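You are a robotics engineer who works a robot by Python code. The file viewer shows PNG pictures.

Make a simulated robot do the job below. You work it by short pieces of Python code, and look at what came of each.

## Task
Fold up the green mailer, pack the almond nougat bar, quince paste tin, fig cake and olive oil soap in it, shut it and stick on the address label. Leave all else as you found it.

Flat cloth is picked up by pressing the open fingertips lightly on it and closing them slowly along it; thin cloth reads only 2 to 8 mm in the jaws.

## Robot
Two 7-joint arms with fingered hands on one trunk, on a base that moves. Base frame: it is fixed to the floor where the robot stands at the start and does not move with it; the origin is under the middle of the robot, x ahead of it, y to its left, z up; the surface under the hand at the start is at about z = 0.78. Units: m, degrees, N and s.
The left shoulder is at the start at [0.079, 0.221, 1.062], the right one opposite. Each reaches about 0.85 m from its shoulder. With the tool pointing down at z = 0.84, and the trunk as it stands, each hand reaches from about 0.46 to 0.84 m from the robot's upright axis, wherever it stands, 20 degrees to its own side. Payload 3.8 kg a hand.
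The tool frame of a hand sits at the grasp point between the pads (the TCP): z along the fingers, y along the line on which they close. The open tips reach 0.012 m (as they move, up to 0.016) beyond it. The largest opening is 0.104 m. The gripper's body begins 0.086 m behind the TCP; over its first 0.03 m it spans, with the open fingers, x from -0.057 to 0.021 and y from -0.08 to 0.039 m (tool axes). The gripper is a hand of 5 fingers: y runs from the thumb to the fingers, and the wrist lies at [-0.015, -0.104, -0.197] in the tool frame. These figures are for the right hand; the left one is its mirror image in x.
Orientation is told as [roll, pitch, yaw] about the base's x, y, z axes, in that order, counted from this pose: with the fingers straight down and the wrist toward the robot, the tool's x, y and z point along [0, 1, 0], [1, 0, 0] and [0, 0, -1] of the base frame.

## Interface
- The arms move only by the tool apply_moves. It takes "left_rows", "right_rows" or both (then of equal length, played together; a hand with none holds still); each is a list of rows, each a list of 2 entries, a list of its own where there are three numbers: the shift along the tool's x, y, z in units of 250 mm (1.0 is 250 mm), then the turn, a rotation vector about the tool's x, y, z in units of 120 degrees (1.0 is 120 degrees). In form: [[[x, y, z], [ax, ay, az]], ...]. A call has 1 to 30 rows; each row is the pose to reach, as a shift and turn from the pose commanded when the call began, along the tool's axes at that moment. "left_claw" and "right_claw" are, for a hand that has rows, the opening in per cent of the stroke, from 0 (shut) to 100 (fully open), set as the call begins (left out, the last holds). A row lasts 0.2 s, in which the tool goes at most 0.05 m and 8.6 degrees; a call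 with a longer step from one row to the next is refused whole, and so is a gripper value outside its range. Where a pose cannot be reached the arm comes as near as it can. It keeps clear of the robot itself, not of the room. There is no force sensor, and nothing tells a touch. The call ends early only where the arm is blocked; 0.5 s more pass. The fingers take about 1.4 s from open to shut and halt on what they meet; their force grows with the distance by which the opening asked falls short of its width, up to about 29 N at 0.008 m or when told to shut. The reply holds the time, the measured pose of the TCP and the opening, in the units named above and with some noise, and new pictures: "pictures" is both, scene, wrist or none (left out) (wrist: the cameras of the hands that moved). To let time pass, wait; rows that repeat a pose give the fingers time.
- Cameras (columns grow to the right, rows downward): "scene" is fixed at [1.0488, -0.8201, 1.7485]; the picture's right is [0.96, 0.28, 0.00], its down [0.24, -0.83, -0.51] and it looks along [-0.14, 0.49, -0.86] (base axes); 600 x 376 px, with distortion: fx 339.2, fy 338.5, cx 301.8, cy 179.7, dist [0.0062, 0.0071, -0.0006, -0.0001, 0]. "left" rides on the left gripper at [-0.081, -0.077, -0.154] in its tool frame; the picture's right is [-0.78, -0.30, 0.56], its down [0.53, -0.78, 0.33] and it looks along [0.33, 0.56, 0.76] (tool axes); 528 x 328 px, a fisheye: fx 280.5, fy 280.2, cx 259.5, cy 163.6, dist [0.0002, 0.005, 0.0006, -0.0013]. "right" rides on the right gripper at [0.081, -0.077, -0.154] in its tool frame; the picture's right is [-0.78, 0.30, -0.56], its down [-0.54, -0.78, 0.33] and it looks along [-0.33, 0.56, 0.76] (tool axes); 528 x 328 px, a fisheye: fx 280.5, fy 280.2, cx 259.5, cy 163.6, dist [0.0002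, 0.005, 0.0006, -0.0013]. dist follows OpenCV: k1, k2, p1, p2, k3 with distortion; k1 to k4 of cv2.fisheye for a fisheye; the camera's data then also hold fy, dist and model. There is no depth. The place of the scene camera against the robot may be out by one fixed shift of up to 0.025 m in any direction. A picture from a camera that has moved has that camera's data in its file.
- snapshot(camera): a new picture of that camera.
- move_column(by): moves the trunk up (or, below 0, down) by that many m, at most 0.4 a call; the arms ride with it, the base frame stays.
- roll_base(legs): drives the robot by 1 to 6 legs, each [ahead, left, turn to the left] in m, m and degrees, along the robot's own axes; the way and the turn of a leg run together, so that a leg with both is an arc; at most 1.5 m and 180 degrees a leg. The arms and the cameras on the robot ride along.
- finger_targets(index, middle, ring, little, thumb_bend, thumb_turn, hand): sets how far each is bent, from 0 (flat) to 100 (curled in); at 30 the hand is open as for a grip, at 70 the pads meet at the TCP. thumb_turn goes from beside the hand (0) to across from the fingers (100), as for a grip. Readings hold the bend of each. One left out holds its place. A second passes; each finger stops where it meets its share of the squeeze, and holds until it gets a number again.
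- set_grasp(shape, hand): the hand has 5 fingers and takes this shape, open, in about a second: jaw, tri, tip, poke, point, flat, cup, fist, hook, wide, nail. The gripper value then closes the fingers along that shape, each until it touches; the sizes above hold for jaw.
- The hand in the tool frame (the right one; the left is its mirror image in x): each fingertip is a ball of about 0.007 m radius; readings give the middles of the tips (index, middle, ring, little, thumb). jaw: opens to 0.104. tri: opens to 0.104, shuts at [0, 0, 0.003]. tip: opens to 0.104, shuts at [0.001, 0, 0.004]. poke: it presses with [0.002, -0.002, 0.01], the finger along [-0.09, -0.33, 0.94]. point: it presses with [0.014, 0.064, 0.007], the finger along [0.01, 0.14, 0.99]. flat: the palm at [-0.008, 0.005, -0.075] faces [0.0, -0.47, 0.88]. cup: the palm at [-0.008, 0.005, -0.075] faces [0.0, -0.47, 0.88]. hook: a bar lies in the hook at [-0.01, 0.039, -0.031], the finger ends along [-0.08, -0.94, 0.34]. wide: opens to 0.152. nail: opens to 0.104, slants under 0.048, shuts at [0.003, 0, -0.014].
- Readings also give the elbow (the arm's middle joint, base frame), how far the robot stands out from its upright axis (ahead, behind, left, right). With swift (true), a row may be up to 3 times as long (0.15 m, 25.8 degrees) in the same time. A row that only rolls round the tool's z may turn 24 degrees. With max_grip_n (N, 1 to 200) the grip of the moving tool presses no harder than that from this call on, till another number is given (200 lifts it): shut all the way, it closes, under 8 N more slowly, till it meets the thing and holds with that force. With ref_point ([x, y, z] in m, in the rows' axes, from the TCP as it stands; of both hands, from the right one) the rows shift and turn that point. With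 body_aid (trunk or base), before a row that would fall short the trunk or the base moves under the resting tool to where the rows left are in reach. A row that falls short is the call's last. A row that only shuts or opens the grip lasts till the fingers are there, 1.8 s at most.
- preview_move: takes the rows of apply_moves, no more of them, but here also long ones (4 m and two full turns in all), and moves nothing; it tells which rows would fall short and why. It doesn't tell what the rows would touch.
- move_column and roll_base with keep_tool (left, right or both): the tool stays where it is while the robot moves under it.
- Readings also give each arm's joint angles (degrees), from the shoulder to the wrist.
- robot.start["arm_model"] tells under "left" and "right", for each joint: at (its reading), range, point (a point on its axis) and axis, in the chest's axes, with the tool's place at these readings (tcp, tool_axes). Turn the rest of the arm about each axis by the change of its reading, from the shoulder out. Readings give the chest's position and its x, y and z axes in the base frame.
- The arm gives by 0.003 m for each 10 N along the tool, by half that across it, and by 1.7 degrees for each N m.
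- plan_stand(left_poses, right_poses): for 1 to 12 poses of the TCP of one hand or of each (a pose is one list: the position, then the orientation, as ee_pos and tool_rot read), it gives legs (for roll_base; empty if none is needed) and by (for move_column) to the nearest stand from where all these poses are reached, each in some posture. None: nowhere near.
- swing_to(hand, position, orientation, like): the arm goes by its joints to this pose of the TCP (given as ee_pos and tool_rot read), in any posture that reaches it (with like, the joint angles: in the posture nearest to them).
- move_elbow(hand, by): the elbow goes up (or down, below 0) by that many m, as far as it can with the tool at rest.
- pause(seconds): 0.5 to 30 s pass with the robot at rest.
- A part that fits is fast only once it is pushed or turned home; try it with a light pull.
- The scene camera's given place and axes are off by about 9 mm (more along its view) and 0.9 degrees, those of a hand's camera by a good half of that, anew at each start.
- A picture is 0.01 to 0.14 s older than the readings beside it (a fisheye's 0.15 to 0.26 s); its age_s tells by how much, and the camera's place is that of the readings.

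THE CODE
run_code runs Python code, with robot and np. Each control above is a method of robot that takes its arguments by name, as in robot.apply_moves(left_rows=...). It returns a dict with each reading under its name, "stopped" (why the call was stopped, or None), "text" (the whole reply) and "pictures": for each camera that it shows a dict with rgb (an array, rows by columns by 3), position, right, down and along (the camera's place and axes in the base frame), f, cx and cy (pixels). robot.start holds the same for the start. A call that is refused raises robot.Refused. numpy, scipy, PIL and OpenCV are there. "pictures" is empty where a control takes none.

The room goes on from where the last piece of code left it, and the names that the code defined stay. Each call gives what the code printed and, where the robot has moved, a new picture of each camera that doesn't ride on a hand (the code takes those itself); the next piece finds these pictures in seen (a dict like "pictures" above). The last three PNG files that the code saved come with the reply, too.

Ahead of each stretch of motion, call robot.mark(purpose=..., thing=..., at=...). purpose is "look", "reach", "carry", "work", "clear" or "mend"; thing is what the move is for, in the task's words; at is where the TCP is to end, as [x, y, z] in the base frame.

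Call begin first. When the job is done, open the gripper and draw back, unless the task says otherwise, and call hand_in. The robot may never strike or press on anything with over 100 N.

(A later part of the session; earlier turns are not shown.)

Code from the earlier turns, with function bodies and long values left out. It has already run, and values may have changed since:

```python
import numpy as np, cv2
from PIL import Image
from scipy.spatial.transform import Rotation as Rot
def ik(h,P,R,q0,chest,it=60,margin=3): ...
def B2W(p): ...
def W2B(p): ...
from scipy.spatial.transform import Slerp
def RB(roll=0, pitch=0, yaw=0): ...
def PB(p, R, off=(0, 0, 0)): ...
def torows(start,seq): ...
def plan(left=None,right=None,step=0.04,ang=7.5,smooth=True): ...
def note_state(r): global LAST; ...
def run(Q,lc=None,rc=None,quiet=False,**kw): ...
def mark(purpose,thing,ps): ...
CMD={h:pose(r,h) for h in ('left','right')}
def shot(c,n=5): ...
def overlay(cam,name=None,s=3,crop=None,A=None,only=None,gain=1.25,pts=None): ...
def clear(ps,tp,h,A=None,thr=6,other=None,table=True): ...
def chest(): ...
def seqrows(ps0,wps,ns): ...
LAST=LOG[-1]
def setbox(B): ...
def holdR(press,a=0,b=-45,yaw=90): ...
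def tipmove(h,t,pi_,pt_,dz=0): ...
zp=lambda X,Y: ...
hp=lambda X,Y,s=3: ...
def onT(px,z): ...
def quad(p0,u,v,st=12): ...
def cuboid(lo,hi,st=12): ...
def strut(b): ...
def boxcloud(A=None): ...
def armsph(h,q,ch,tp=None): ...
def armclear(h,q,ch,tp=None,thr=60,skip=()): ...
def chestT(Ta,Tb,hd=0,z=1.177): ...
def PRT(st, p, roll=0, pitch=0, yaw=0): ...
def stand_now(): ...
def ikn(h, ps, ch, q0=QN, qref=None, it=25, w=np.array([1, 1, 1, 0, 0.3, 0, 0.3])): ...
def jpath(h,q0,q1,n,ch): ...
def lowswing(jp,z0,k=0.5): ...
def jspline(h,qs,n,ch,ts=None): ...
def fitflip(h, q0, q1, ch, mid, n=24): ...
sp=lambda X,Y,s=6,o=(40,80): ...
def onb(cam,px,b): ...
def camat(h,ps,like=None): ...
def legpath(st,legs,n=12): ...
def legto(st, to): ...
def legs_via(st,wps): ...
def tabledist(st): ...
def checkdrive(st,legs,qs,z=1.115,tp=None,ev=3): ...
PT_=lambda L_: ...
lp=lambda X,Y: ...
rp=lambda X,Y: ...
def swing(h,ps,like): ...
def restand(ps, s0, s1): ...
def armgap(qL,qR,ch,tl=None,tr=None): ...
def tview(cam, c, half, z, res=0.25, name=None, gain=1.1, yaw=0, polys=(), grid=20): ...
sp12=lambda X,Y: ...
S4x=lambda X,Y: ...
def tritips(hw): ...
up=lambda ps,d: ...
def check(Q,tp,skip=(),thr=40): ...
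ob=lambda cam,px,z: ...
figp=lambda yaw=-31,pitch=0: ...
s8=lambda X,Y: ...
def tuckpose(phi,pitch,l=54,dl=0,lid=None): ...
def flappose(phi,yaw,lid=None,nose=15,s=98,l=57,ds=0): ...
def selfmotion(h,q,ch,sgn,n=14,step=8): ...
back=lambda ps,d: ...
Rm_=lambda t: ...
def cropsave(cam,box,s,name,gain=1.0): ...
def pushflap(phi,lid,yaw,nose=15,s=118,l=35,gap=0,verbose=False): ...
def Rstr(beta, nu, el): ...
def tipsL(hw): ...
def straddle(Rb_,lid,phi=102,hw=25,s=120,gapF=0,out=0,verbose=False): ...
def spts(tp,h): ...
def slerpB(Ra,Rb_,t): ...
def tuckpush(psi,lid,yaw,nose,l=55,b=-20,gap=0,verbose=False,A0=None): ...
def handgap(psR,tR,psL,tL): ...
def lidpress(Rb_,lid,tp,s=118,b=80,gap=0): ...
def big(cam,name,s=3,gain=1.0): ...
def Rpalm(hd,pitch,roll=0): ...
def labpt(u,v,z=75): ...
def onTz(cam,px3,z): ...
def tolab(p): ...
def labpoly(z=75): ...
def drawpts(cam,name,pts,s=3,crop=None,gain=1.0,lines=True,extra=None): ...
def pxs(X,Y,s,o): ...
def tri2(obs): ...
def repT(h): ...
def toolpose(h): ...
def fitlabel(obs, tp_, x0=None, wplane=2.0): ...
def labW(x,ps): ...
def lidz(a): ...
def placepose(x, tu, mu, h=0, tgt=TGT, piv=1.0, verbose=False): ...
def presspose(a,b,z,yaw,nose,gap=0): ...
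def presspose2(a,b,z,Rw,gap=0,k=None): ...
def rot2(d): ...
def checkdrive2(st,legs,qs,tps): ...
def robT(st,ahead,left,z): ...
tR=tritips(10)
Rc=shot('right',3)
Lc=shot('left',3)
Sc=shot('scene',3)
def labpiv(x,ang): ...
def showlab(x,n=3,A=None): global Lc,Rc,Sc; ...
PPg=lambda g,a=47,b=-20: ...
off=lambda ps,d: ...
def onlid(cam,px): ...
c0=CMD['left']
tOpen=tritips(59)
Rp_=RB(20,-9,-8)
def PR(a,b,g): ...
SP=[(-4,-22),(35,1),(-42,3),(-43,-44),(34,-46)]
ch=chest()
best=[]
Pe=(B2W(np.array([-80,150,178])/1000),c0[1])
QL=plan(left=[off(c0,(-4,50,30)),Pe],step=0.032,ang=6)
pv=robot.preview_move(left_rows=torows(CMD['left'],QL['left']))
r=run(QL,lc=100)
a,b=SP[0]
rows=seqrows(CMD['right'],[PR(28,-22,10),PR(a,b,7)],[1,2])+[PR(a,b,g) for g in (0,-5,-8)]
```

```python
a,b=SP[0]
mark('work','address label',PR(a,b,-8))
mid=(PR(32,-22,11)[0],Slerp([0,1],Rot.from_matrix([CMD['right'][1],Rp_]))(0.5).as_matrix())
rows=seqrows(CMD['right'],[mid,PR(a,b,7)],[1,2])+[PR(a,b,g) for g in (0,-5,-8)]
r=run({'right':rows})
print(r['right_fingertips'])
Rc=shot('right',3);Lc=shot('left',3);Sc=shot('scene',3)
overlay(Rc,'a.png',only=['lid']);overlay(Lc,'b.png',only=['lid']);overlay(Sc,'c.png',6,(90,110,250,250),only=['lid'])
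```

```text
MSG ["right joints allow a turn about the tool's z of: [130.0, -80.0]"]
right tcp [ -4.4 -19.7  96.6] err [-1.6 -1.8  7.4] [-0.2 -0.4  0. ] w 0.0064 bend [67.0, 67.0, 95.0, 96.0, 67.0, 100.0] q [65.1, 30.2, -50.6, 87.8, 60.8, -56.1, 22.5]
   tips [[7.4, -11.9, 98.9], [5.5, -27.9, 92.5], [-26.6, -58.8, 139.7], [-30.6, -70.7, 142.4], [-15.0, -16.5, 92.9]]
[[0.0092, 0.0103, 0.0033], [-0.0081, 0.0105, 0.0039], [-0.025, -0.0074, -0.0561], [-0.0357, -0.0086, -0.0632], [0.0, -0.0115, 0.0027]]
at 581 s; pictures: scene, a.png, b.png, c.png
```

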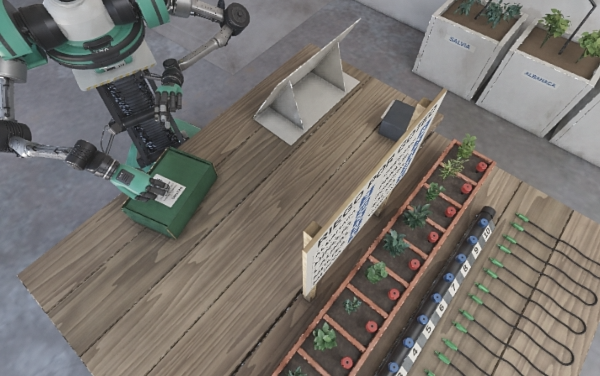

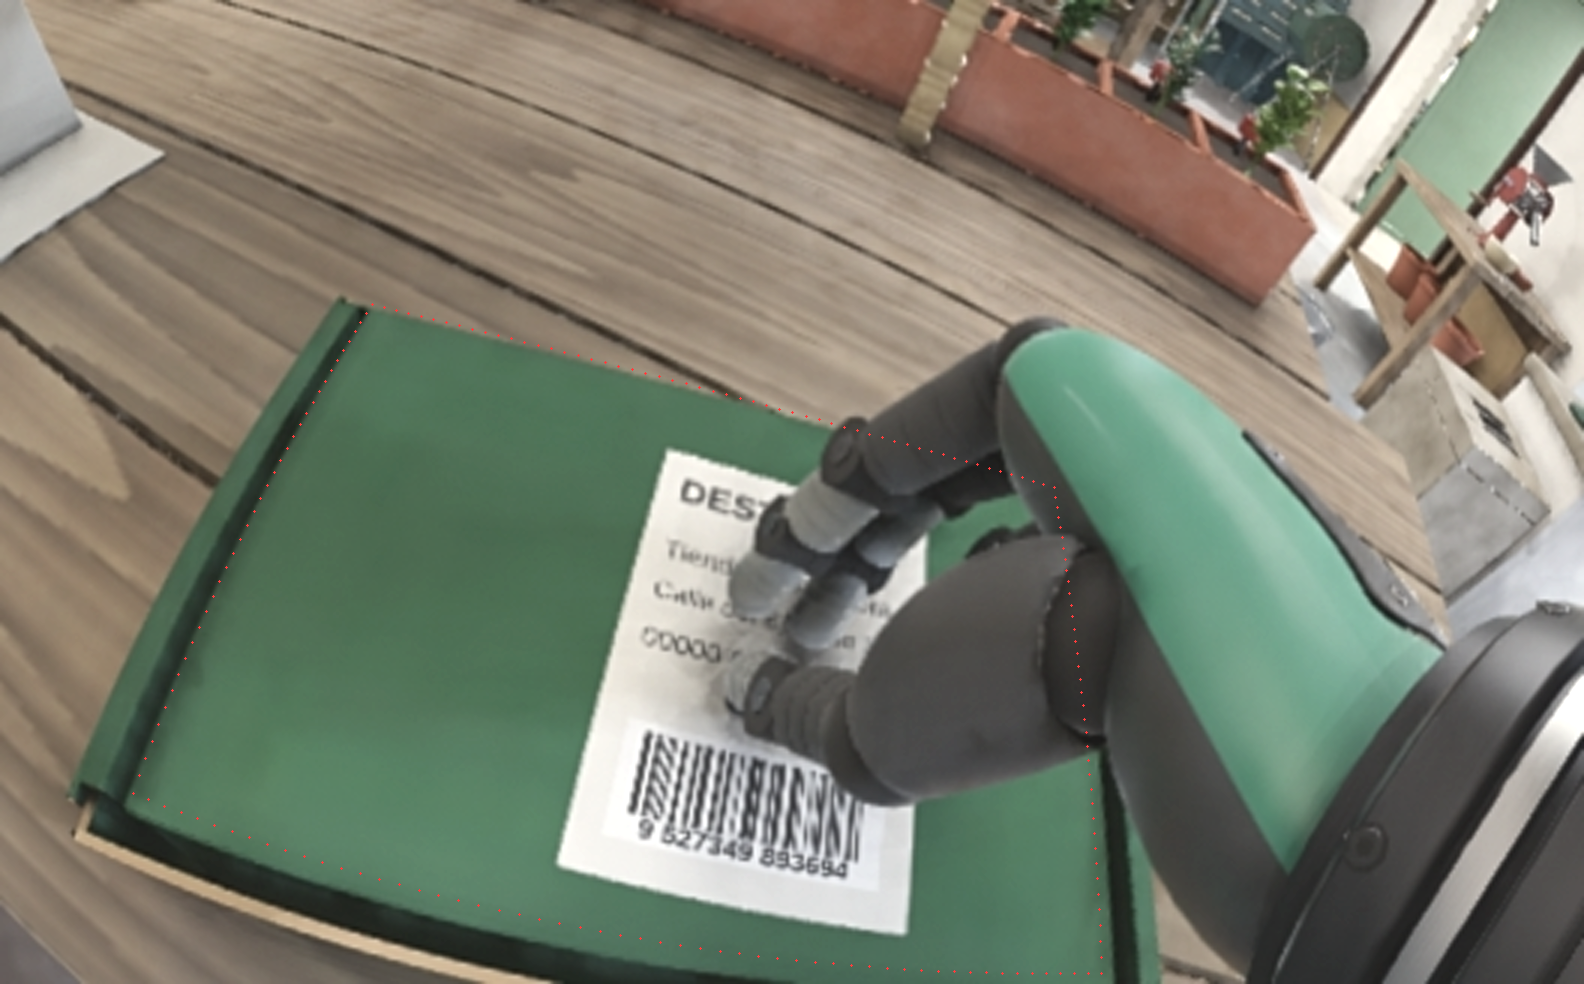

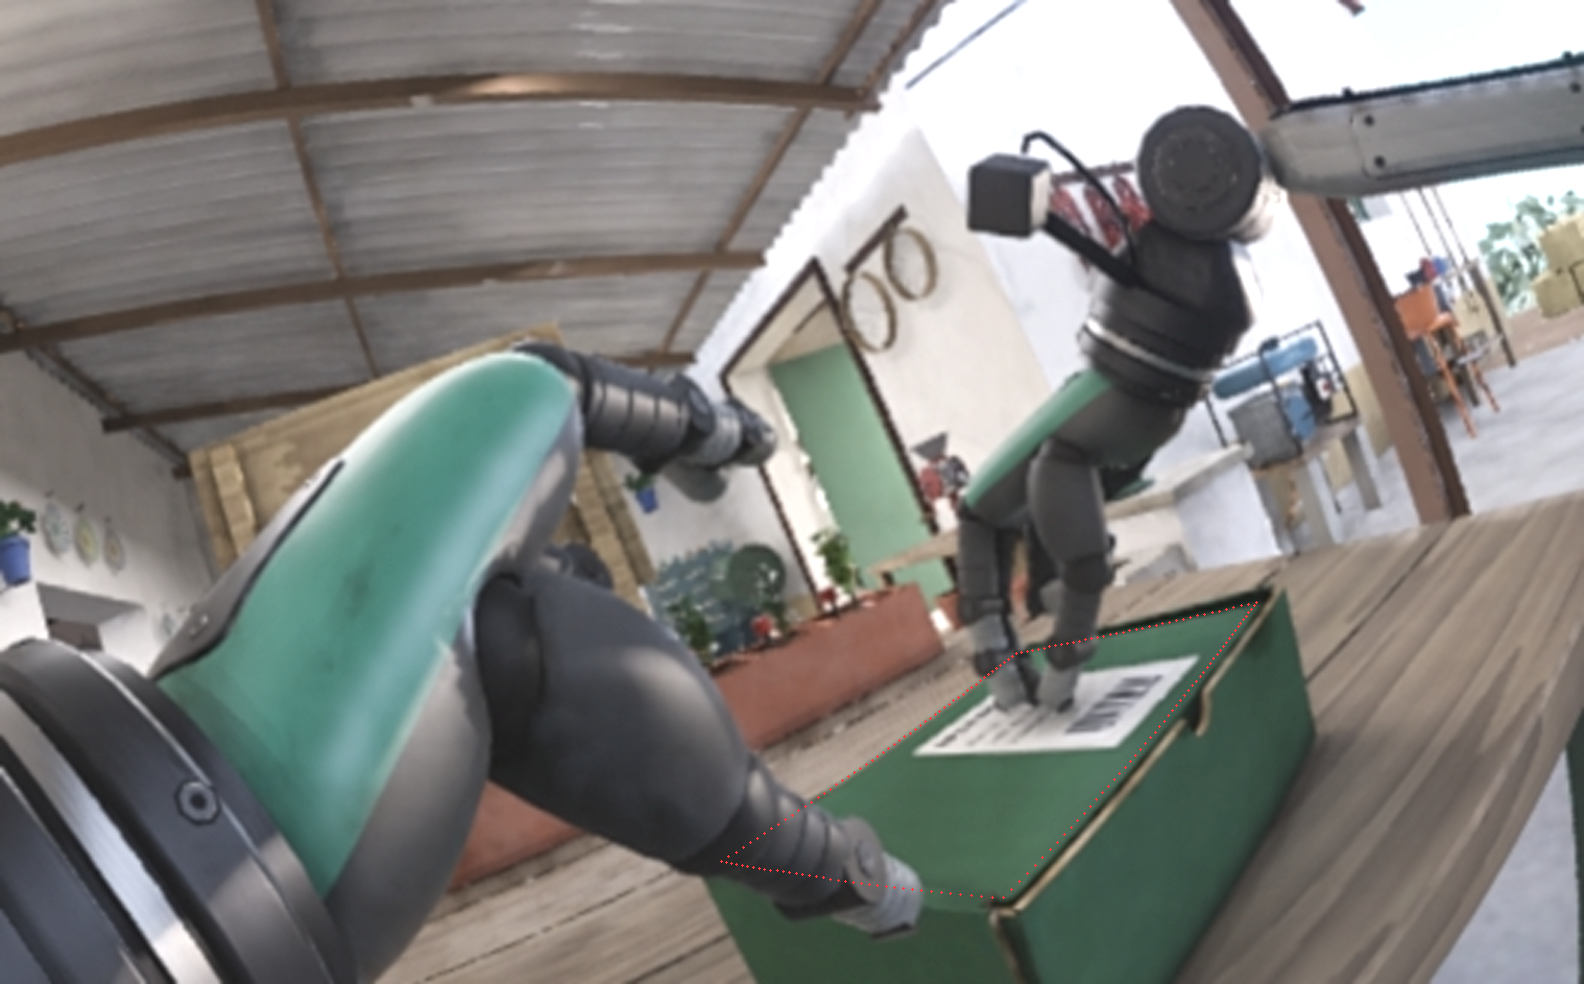

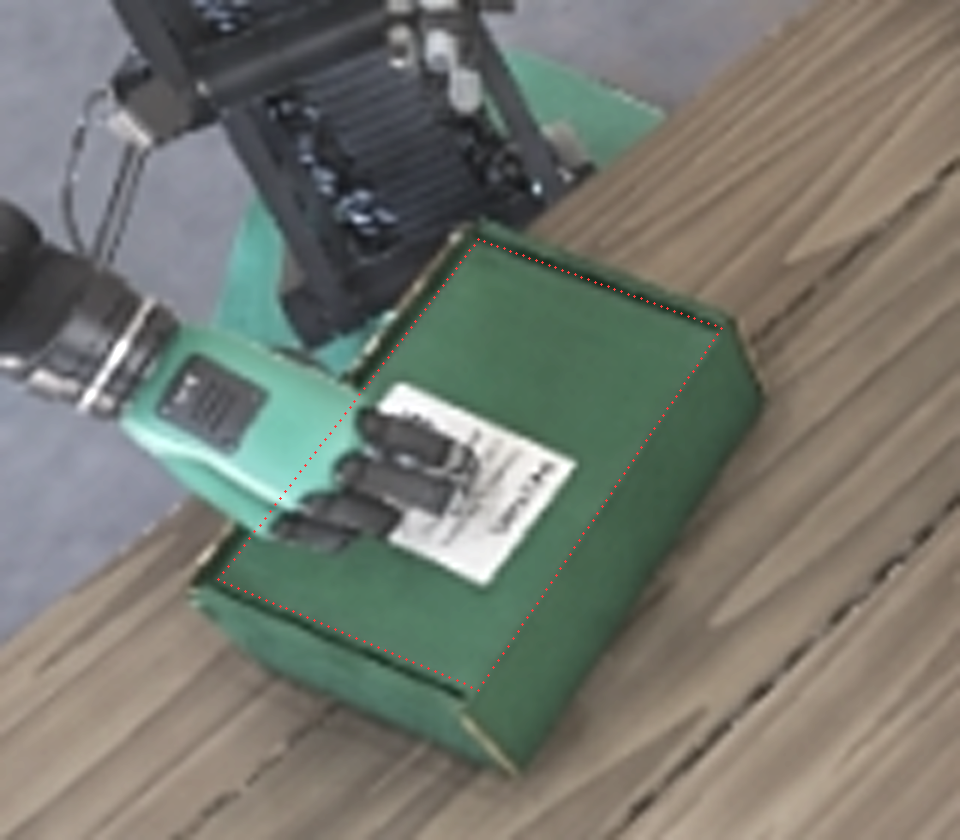

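```python
rows=[];cur=SP[0]
for a,b in SP[1:]:
    rows+=[PR(*cur,5),PR((cur[0]+a)/2,(cur[1]+b)/2,13),PR(a,b,6),PR(a,b,-5),PR(a,b,-6),PR(a,b,-6)];cur=(a,b)
mark('work','address label',rows[-1])
r=run({'right':rows})
Rc=shot('right',3);Lc=shot('left',3);Sc=shot('scene',3)
overlay(Rc,'a.png',only=['lid']);overlay(Lc,'b.png',only=['lid']);overlay(Sc,'c.png',6,(90,110,250,250),only=['lid'])
```

```text
MSG ["right joints allow a turn about the tool's z of: [100.0, -50.0]"]
right tcp [ 33.5 -42.   98.5] err [-1.7 -0.1  6.3] [-0.1 -0.2  0.1] w 0.006 bend [67.0, 68.0, 95.0, 96.0, 67.0, 100.0] q [70.0, 23.5, -50.9, 73.4, 64.3, -54.9, 14.6]
   tips [[45.8, -34.4, 100.4], [43.1, -51.0, 93.9], [12.0, -81.4, 141.1], [8.0, -93.3, 143.9], [23.4, -39.0, 94.5]]
at 587 s; pictures: scene, a.png, b.png, c.png
```

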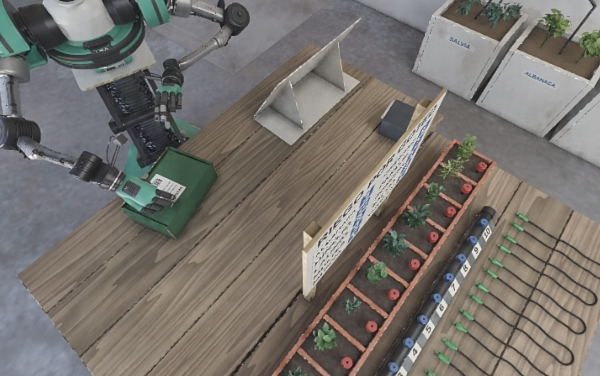

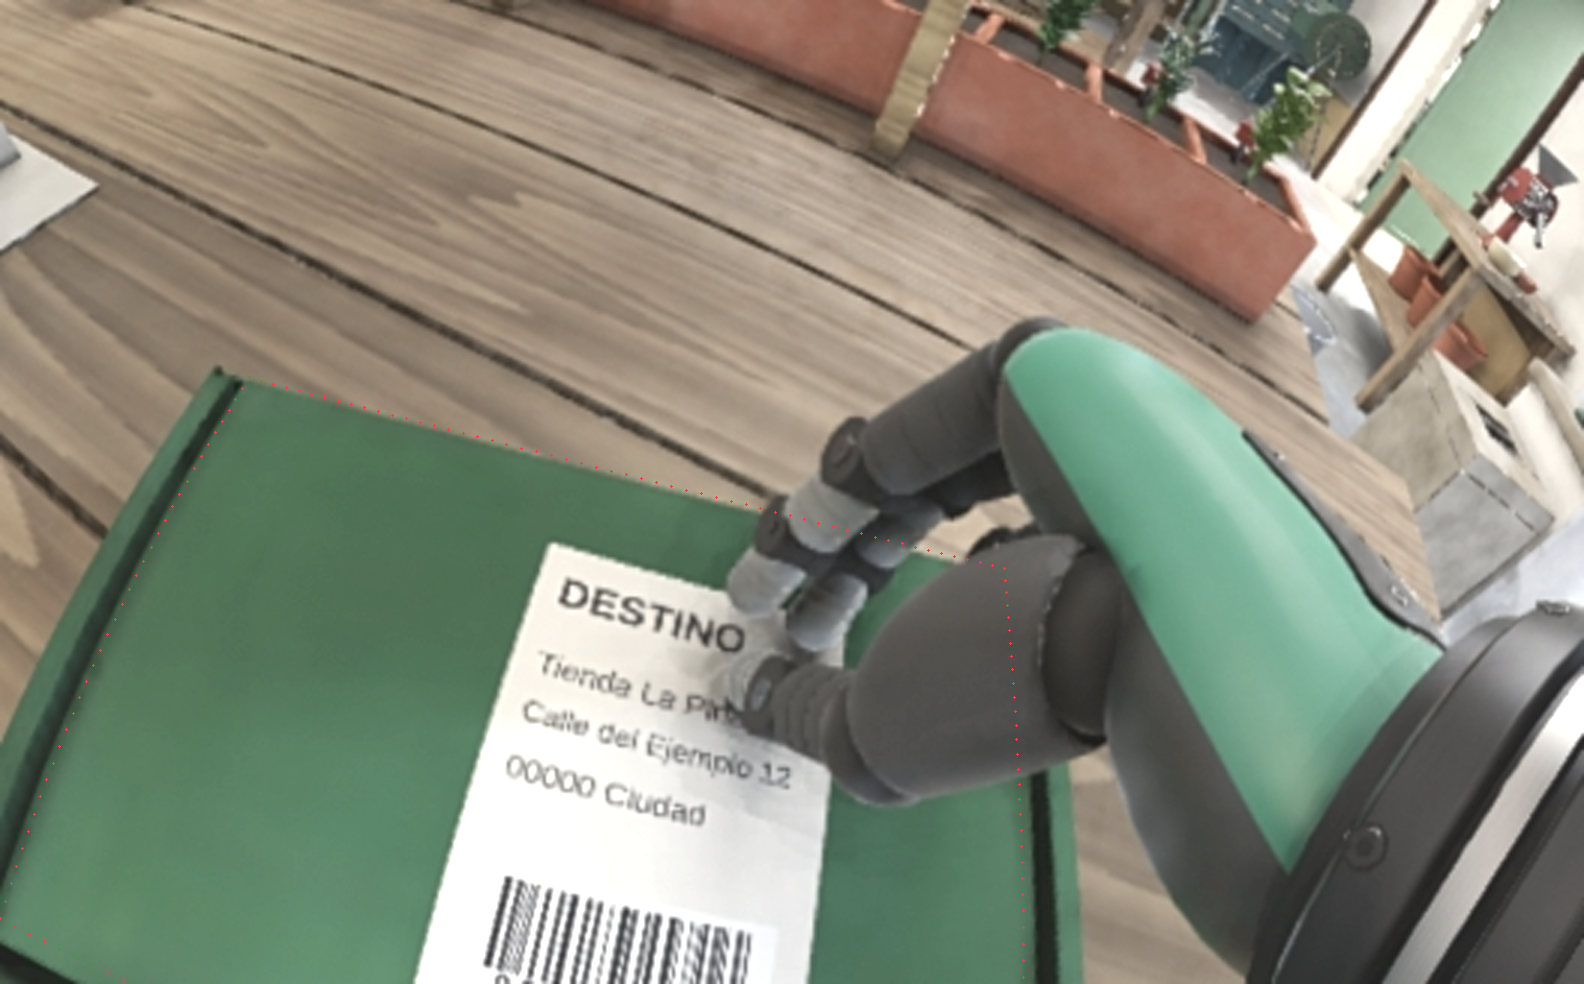

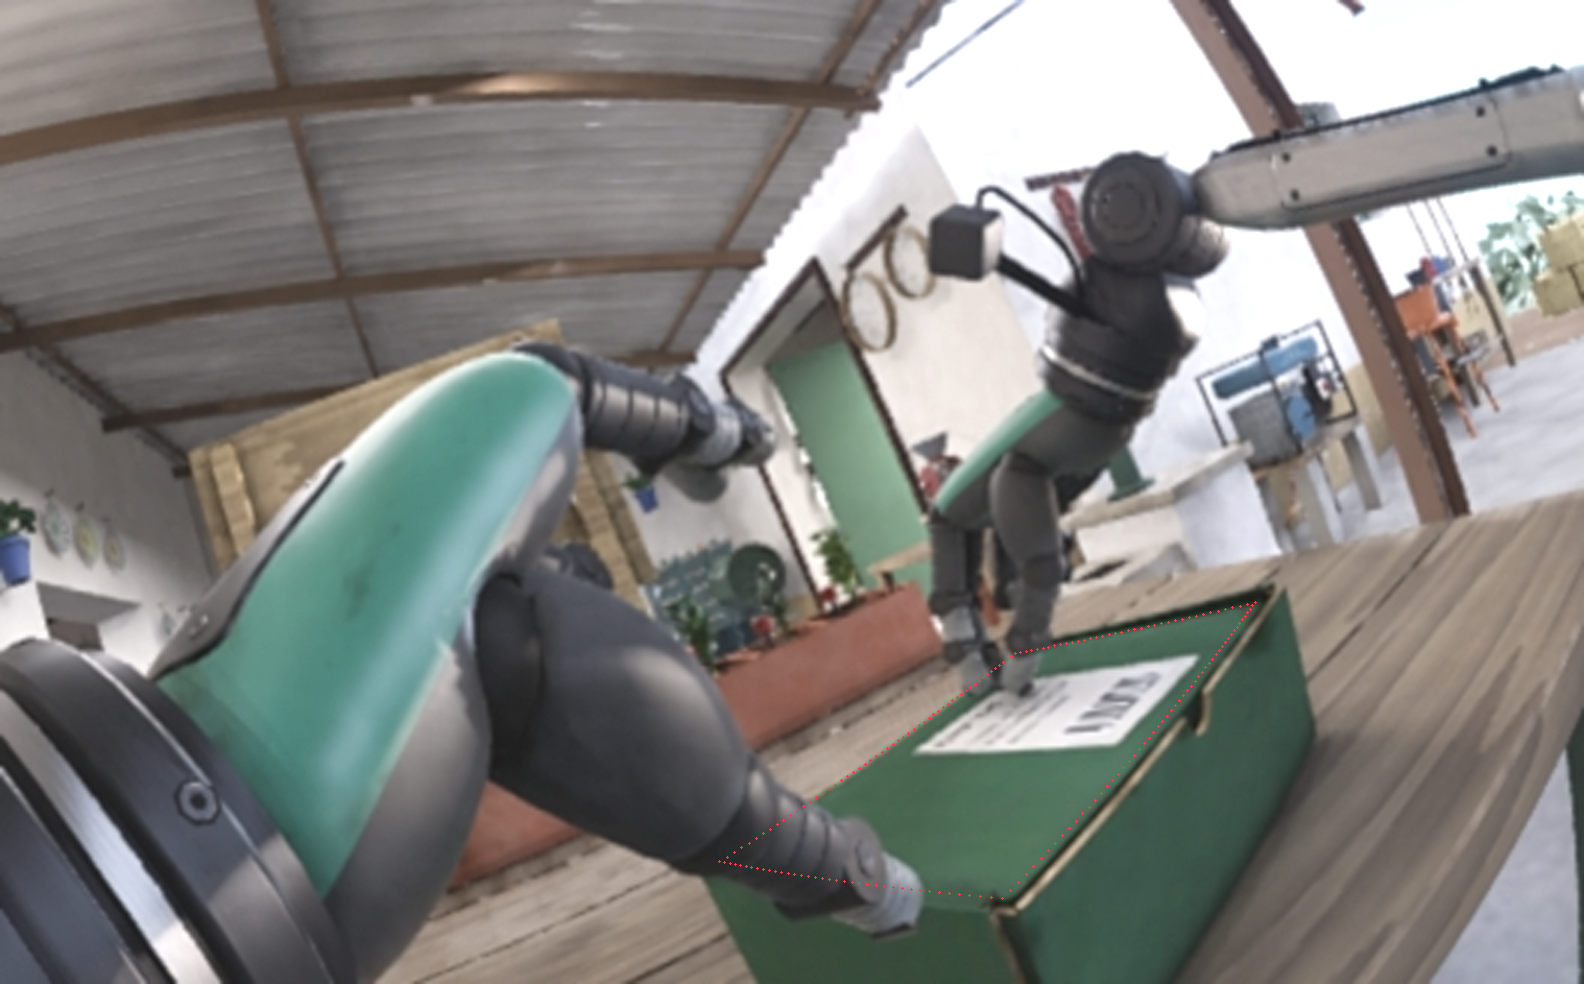

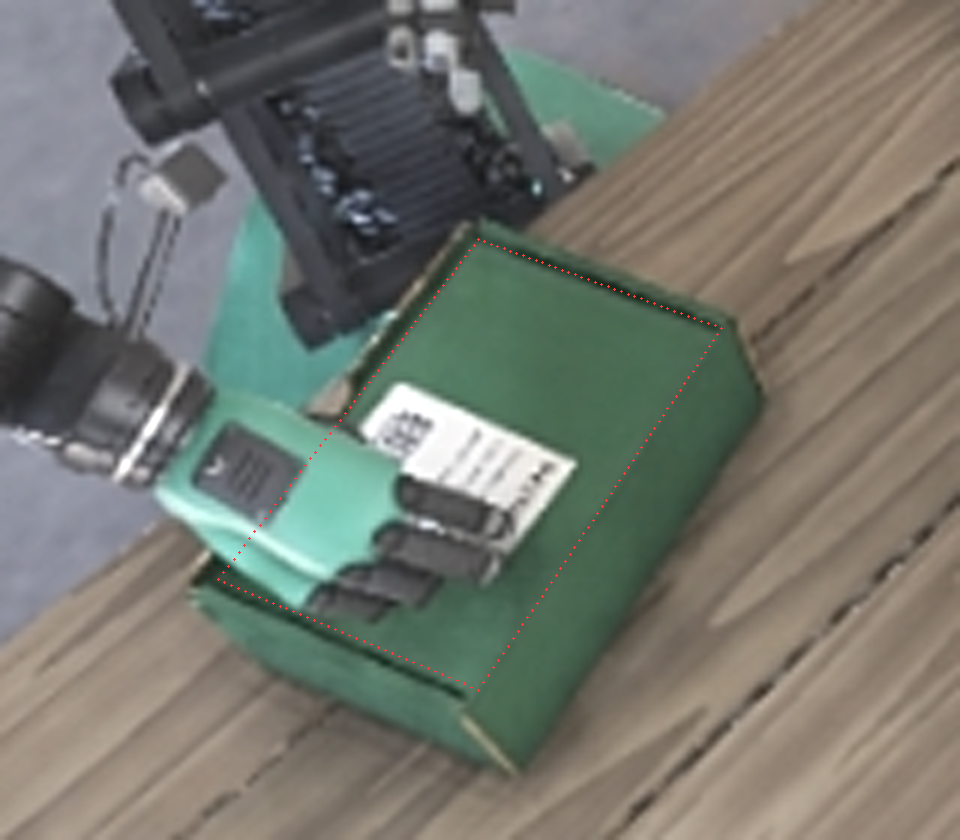

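```python
PRend=PB((-95,-120,215),RB(15,-18,-15))
pv=robot.preview_move(right_rows=torows(CMD['right'],[PR(*cur,30),PRend]));print(pv['text'].split('\n')[0]);assert 'every row' in pv['text']
print(handgap(PRend,tOpen,CMD['left'],tOpen),clear(PRend,tOpen,'right',thr=60))
mark('clear','green mailer',PRend)
r=run({'right':[PR(*cur,8),PR(cur[0]-6,cur[1]-3,32)]},quiet=True)
QR=plan(right=[PRend],step=0.03,ang=6)
r=run(QR,rc=100)
Rc=shot('right',4);Lc=shot('left',4);Sc=shot('scene',6)
overlay(Rc,'a.png',only=[]);overlay(Lc,'b.png',only=[]);overlay(Sc,'c.png',6,(90,110,250,250),only=[])
```

```text
every row is in reach
(223, np.str_('cam'), np.str_('i3')) {}
MSG ["right joints allow a turn about the tool's z of: [100.0, -60.0]"]
MSG ["right joints allow a turn about the tool's z of: [160.0, -170.0]"]
right tcp [ -96.7 -120.   216. ] err [-1.7 -0.   1. ] [ 0.  -0.5 -0.2] w 0.0973 bend [31.0, 30.0, 95.0, 96.0, 34.0, 97.0] q [64.5, 52.5, -39.0, 106.8, 64.1, -59.0, 29.0]
   tips [[-42.4, -129.3, 234.1], [-44.4, -145.7, 229.6], [-130.2, -149.2, 259.4], [-136.6, -159.9, 262.8], [-149.8, -100.4, 197.8]]
at 595 s; pictures: scene, a.png, b.png, c.png
```

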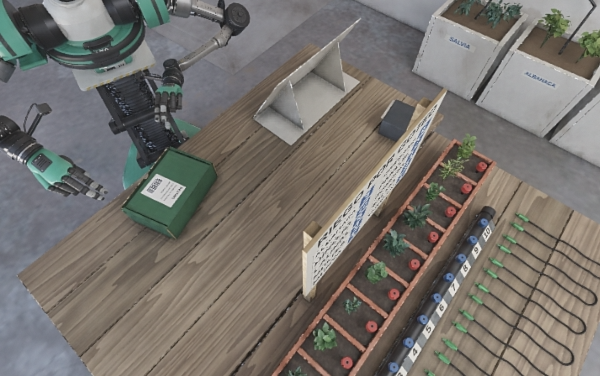

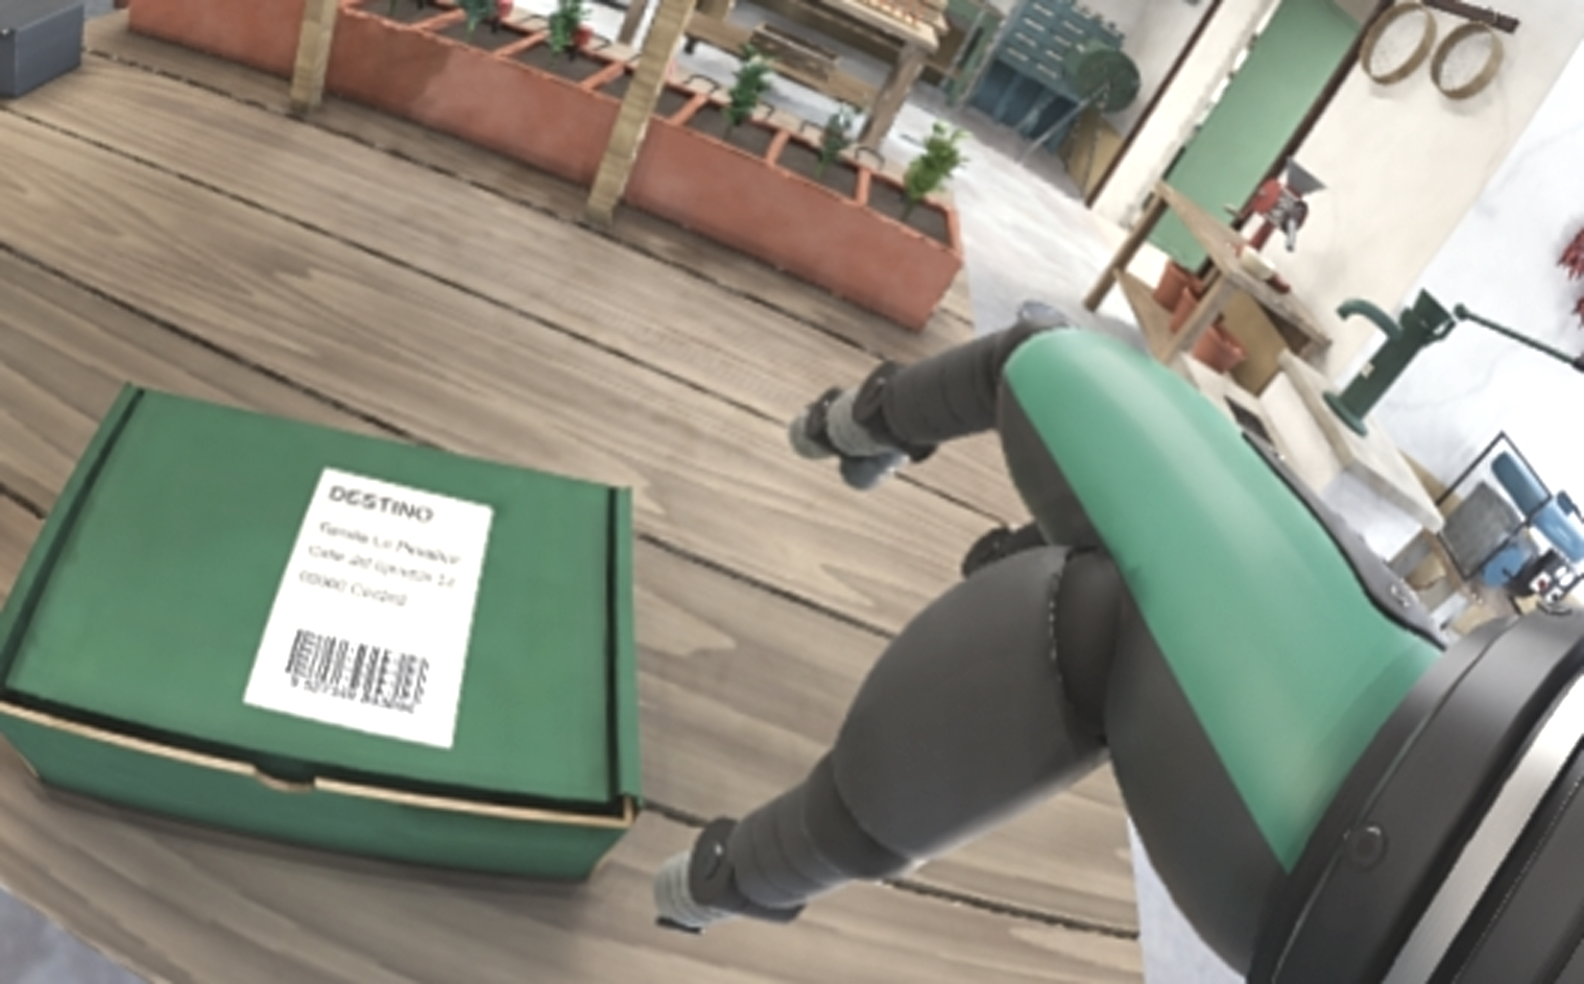

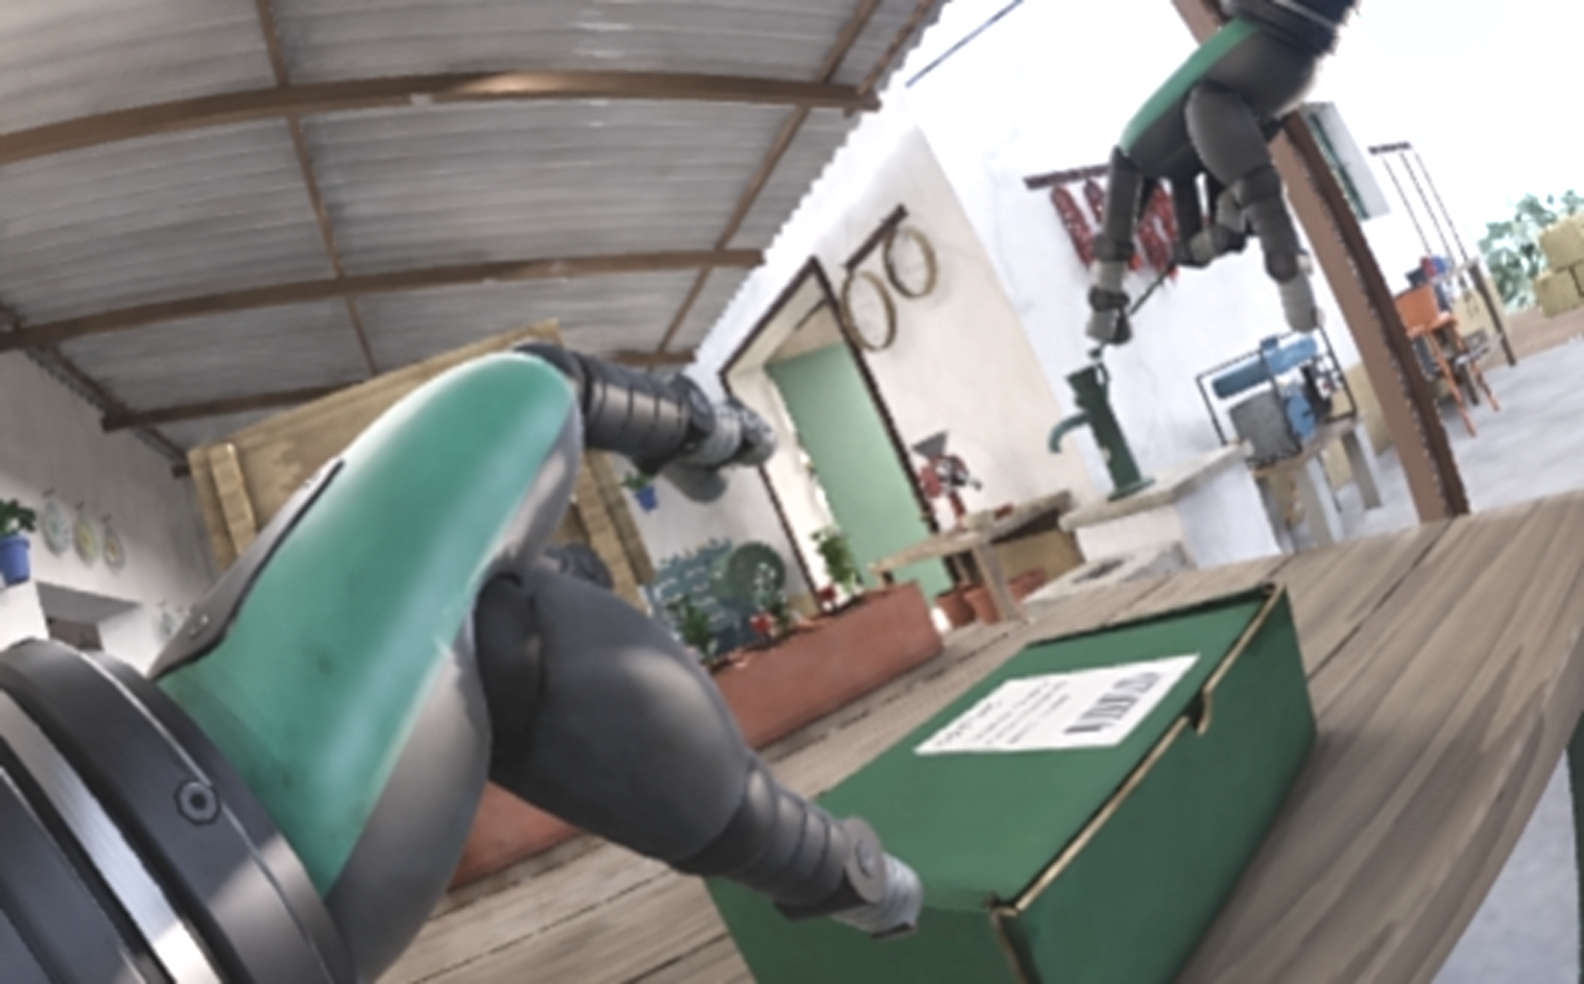

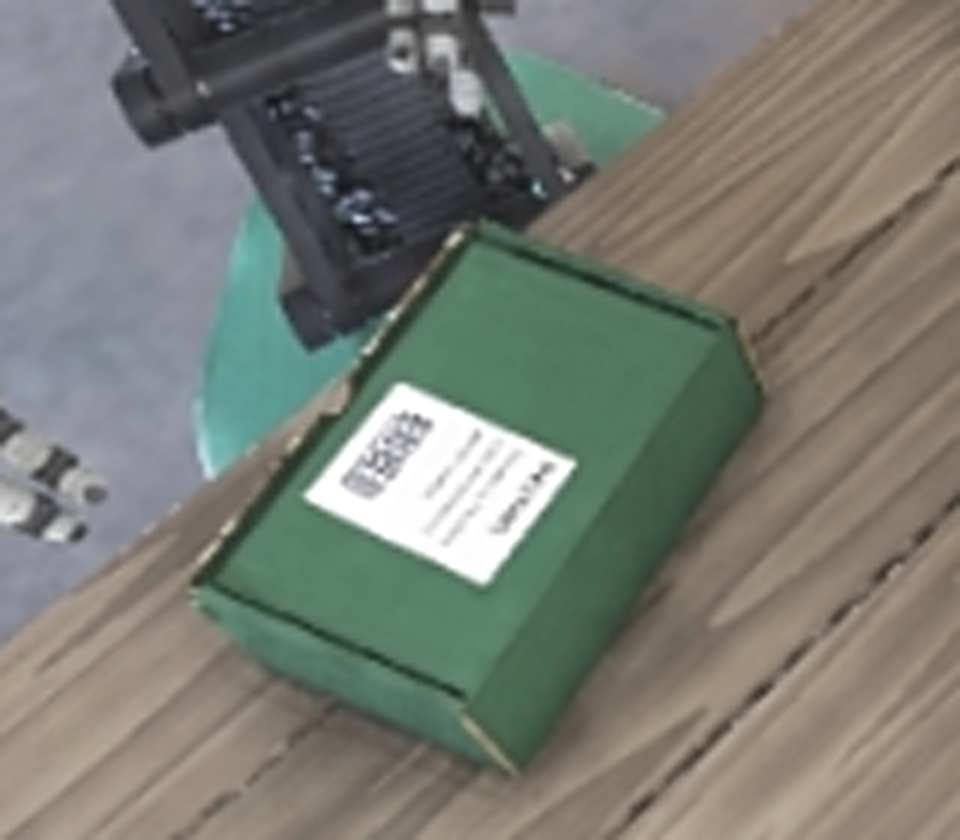

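```python
robot.mark(purpose='clear',thing='green mailer',at=[round(float(x),4) for x in CMD['left'][0]+np.array([0,0,0.1])])
r=robot.move_column(by=0.1);note_state(r);print(r['stopped'],r['left_grip_width'],r['right_grip_width'])
for h in ('left','right'): print(h,np.round(W2B(np.array(r[h+'_ee_pos']))*1000))
Sc=shot('scene',6);Rc=shot('right',3)
s0=np.asarray(robot.start['pictures']['scene']['rgb']).astype(np.uint8);s1=np.clip(np.asarray(Sc['rgb']),0,255).astype(np.uint8)
Image.fromarray(cv2.resize(np.vstack([s0,s1]),None,fx=2,fy=2,interpolation=cv2.INTER_CUBIC)).save('a.png')
g0=s0.astype(float);g1=s1.astype(float);g1*=np.median(g0,axis=(0,1))/np.median(g1,axis=(0,1))
Image.fromarray(cv2.resize(np.clip(np.abs(g0-g1)*3,0,255).astype(np.uint8),None,fx=2,fy=2)).save('b.png')
overlay(Rc,'c.png',only=['lid','F'])
```

```text
None 0.1039 0.0973
left [-79. 148. 276.]
right [ -96. -121.  314.]
at 601 s; pictures: scene, a.png, b.png, c.png
```

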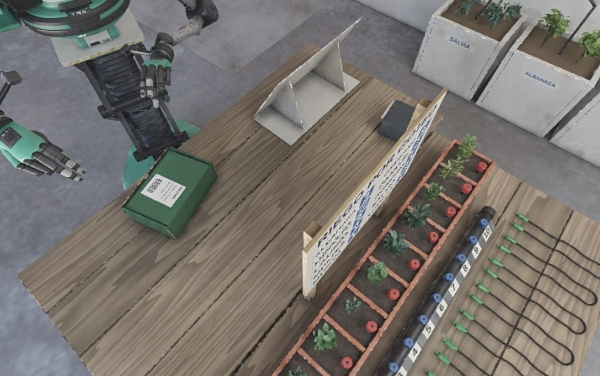

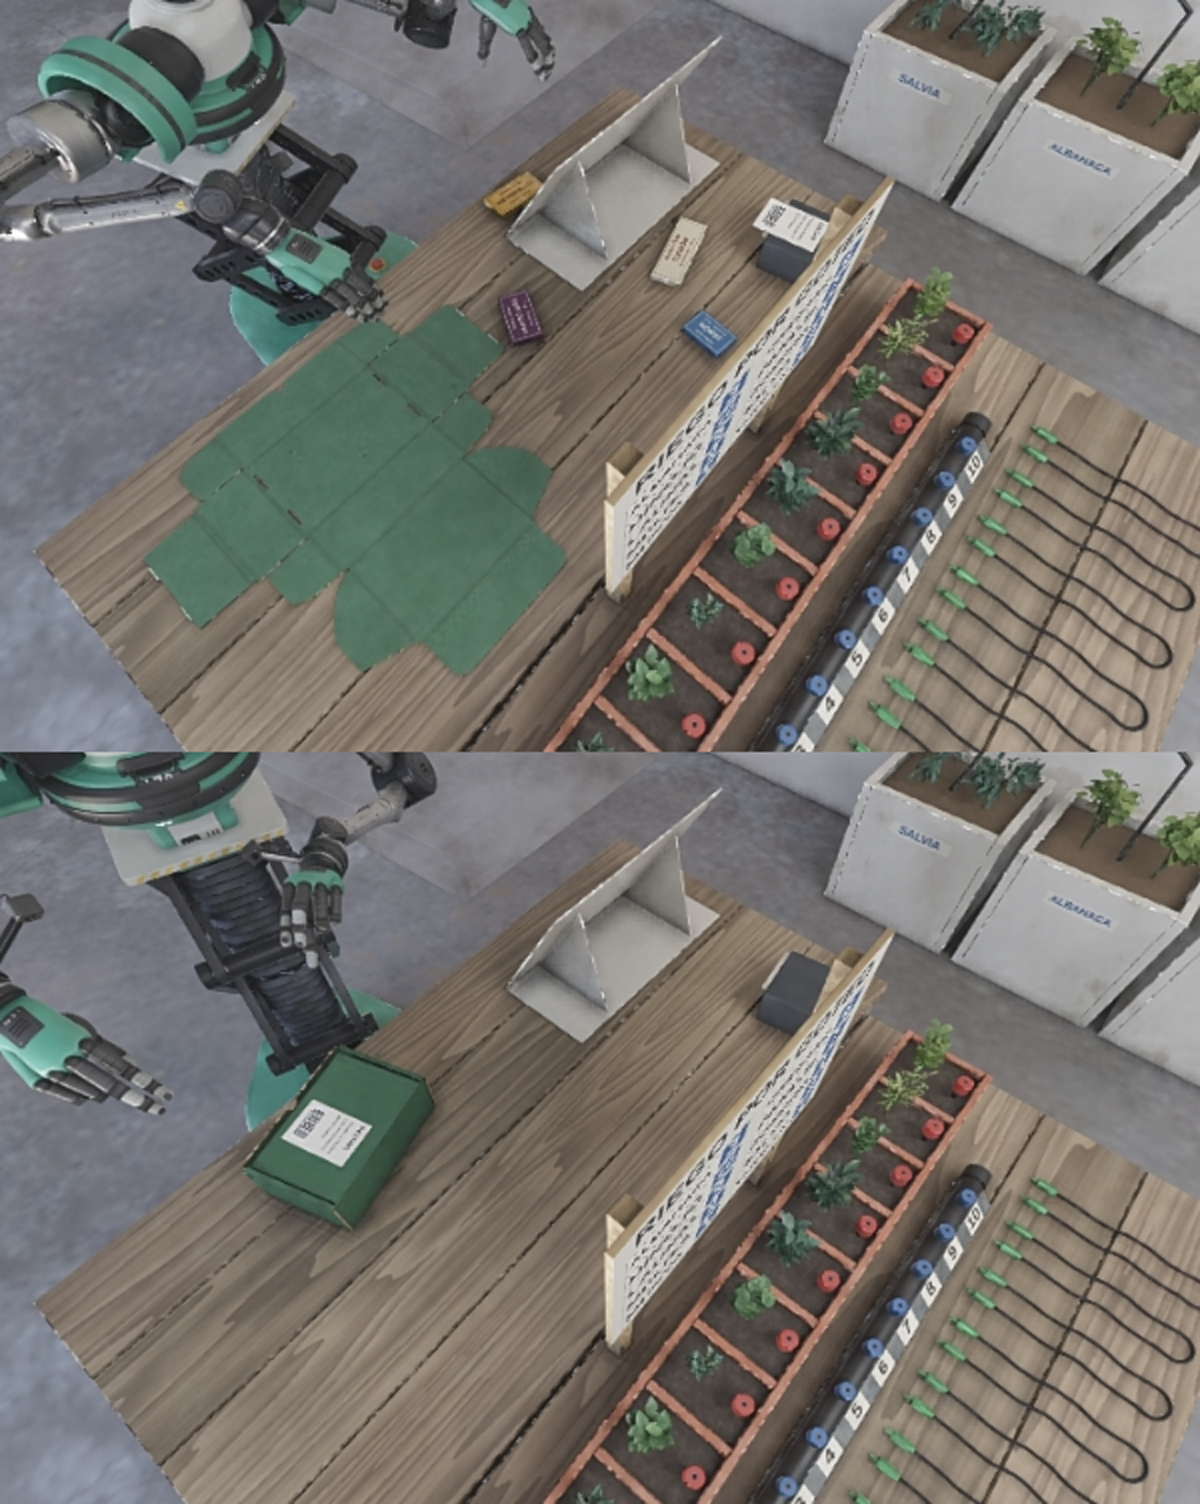

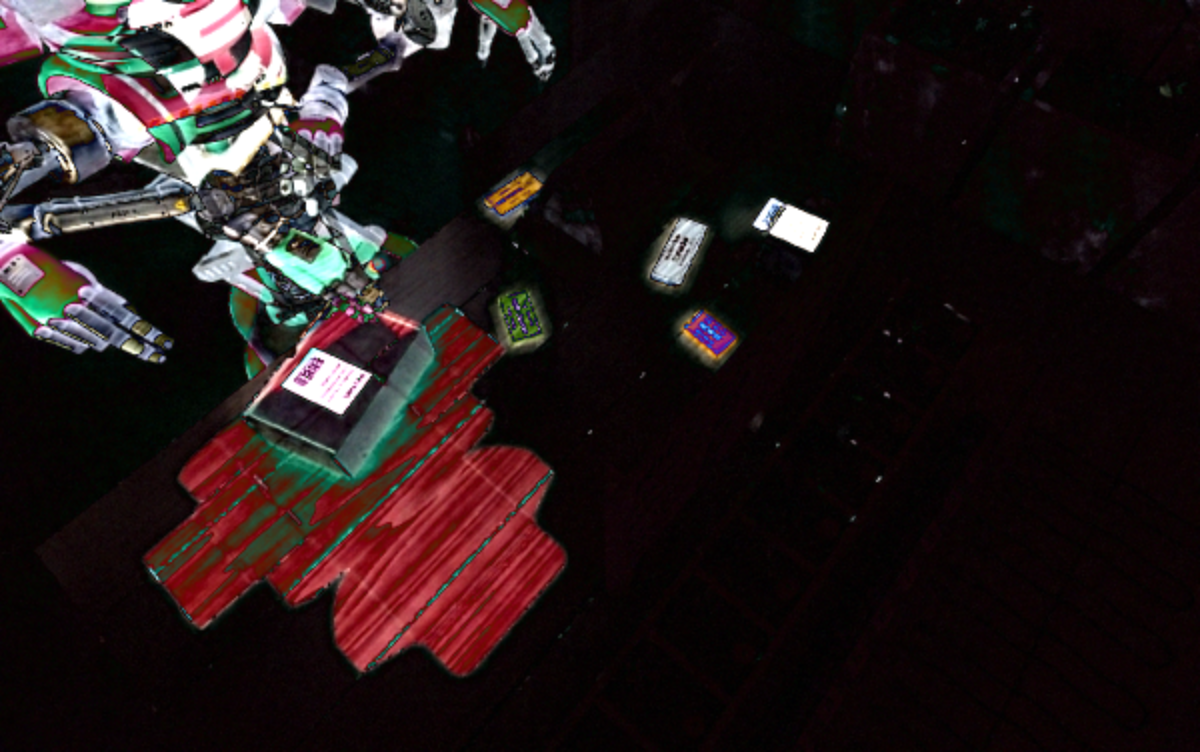

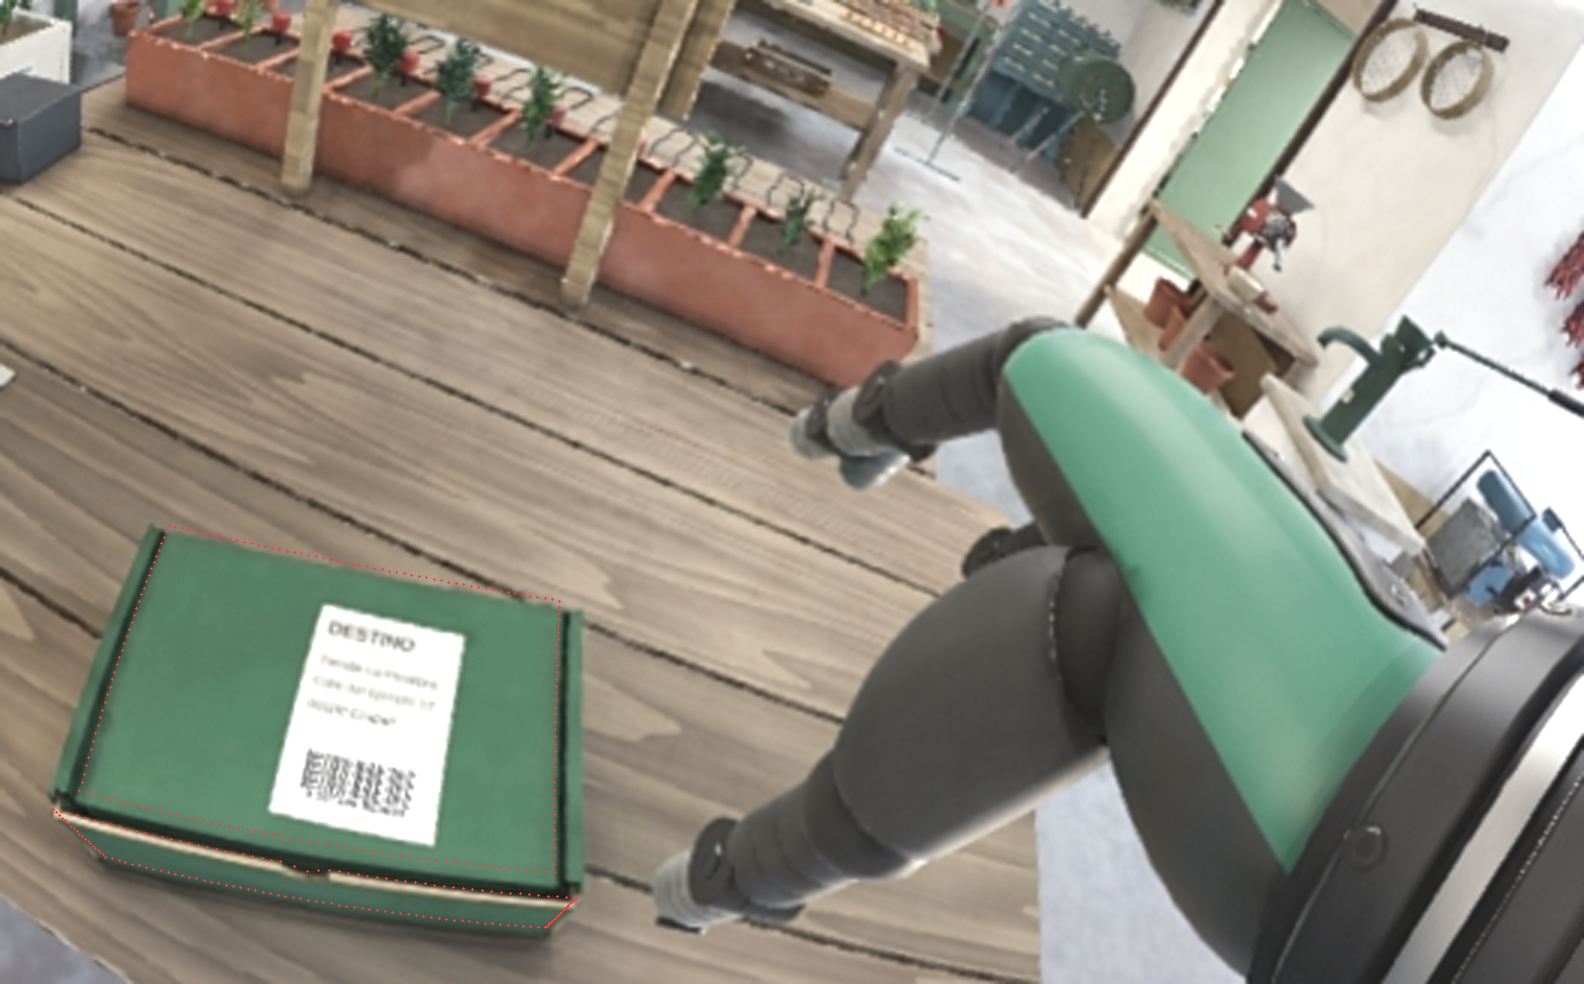

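Request:
hand_in()

```text
Handed in.
```

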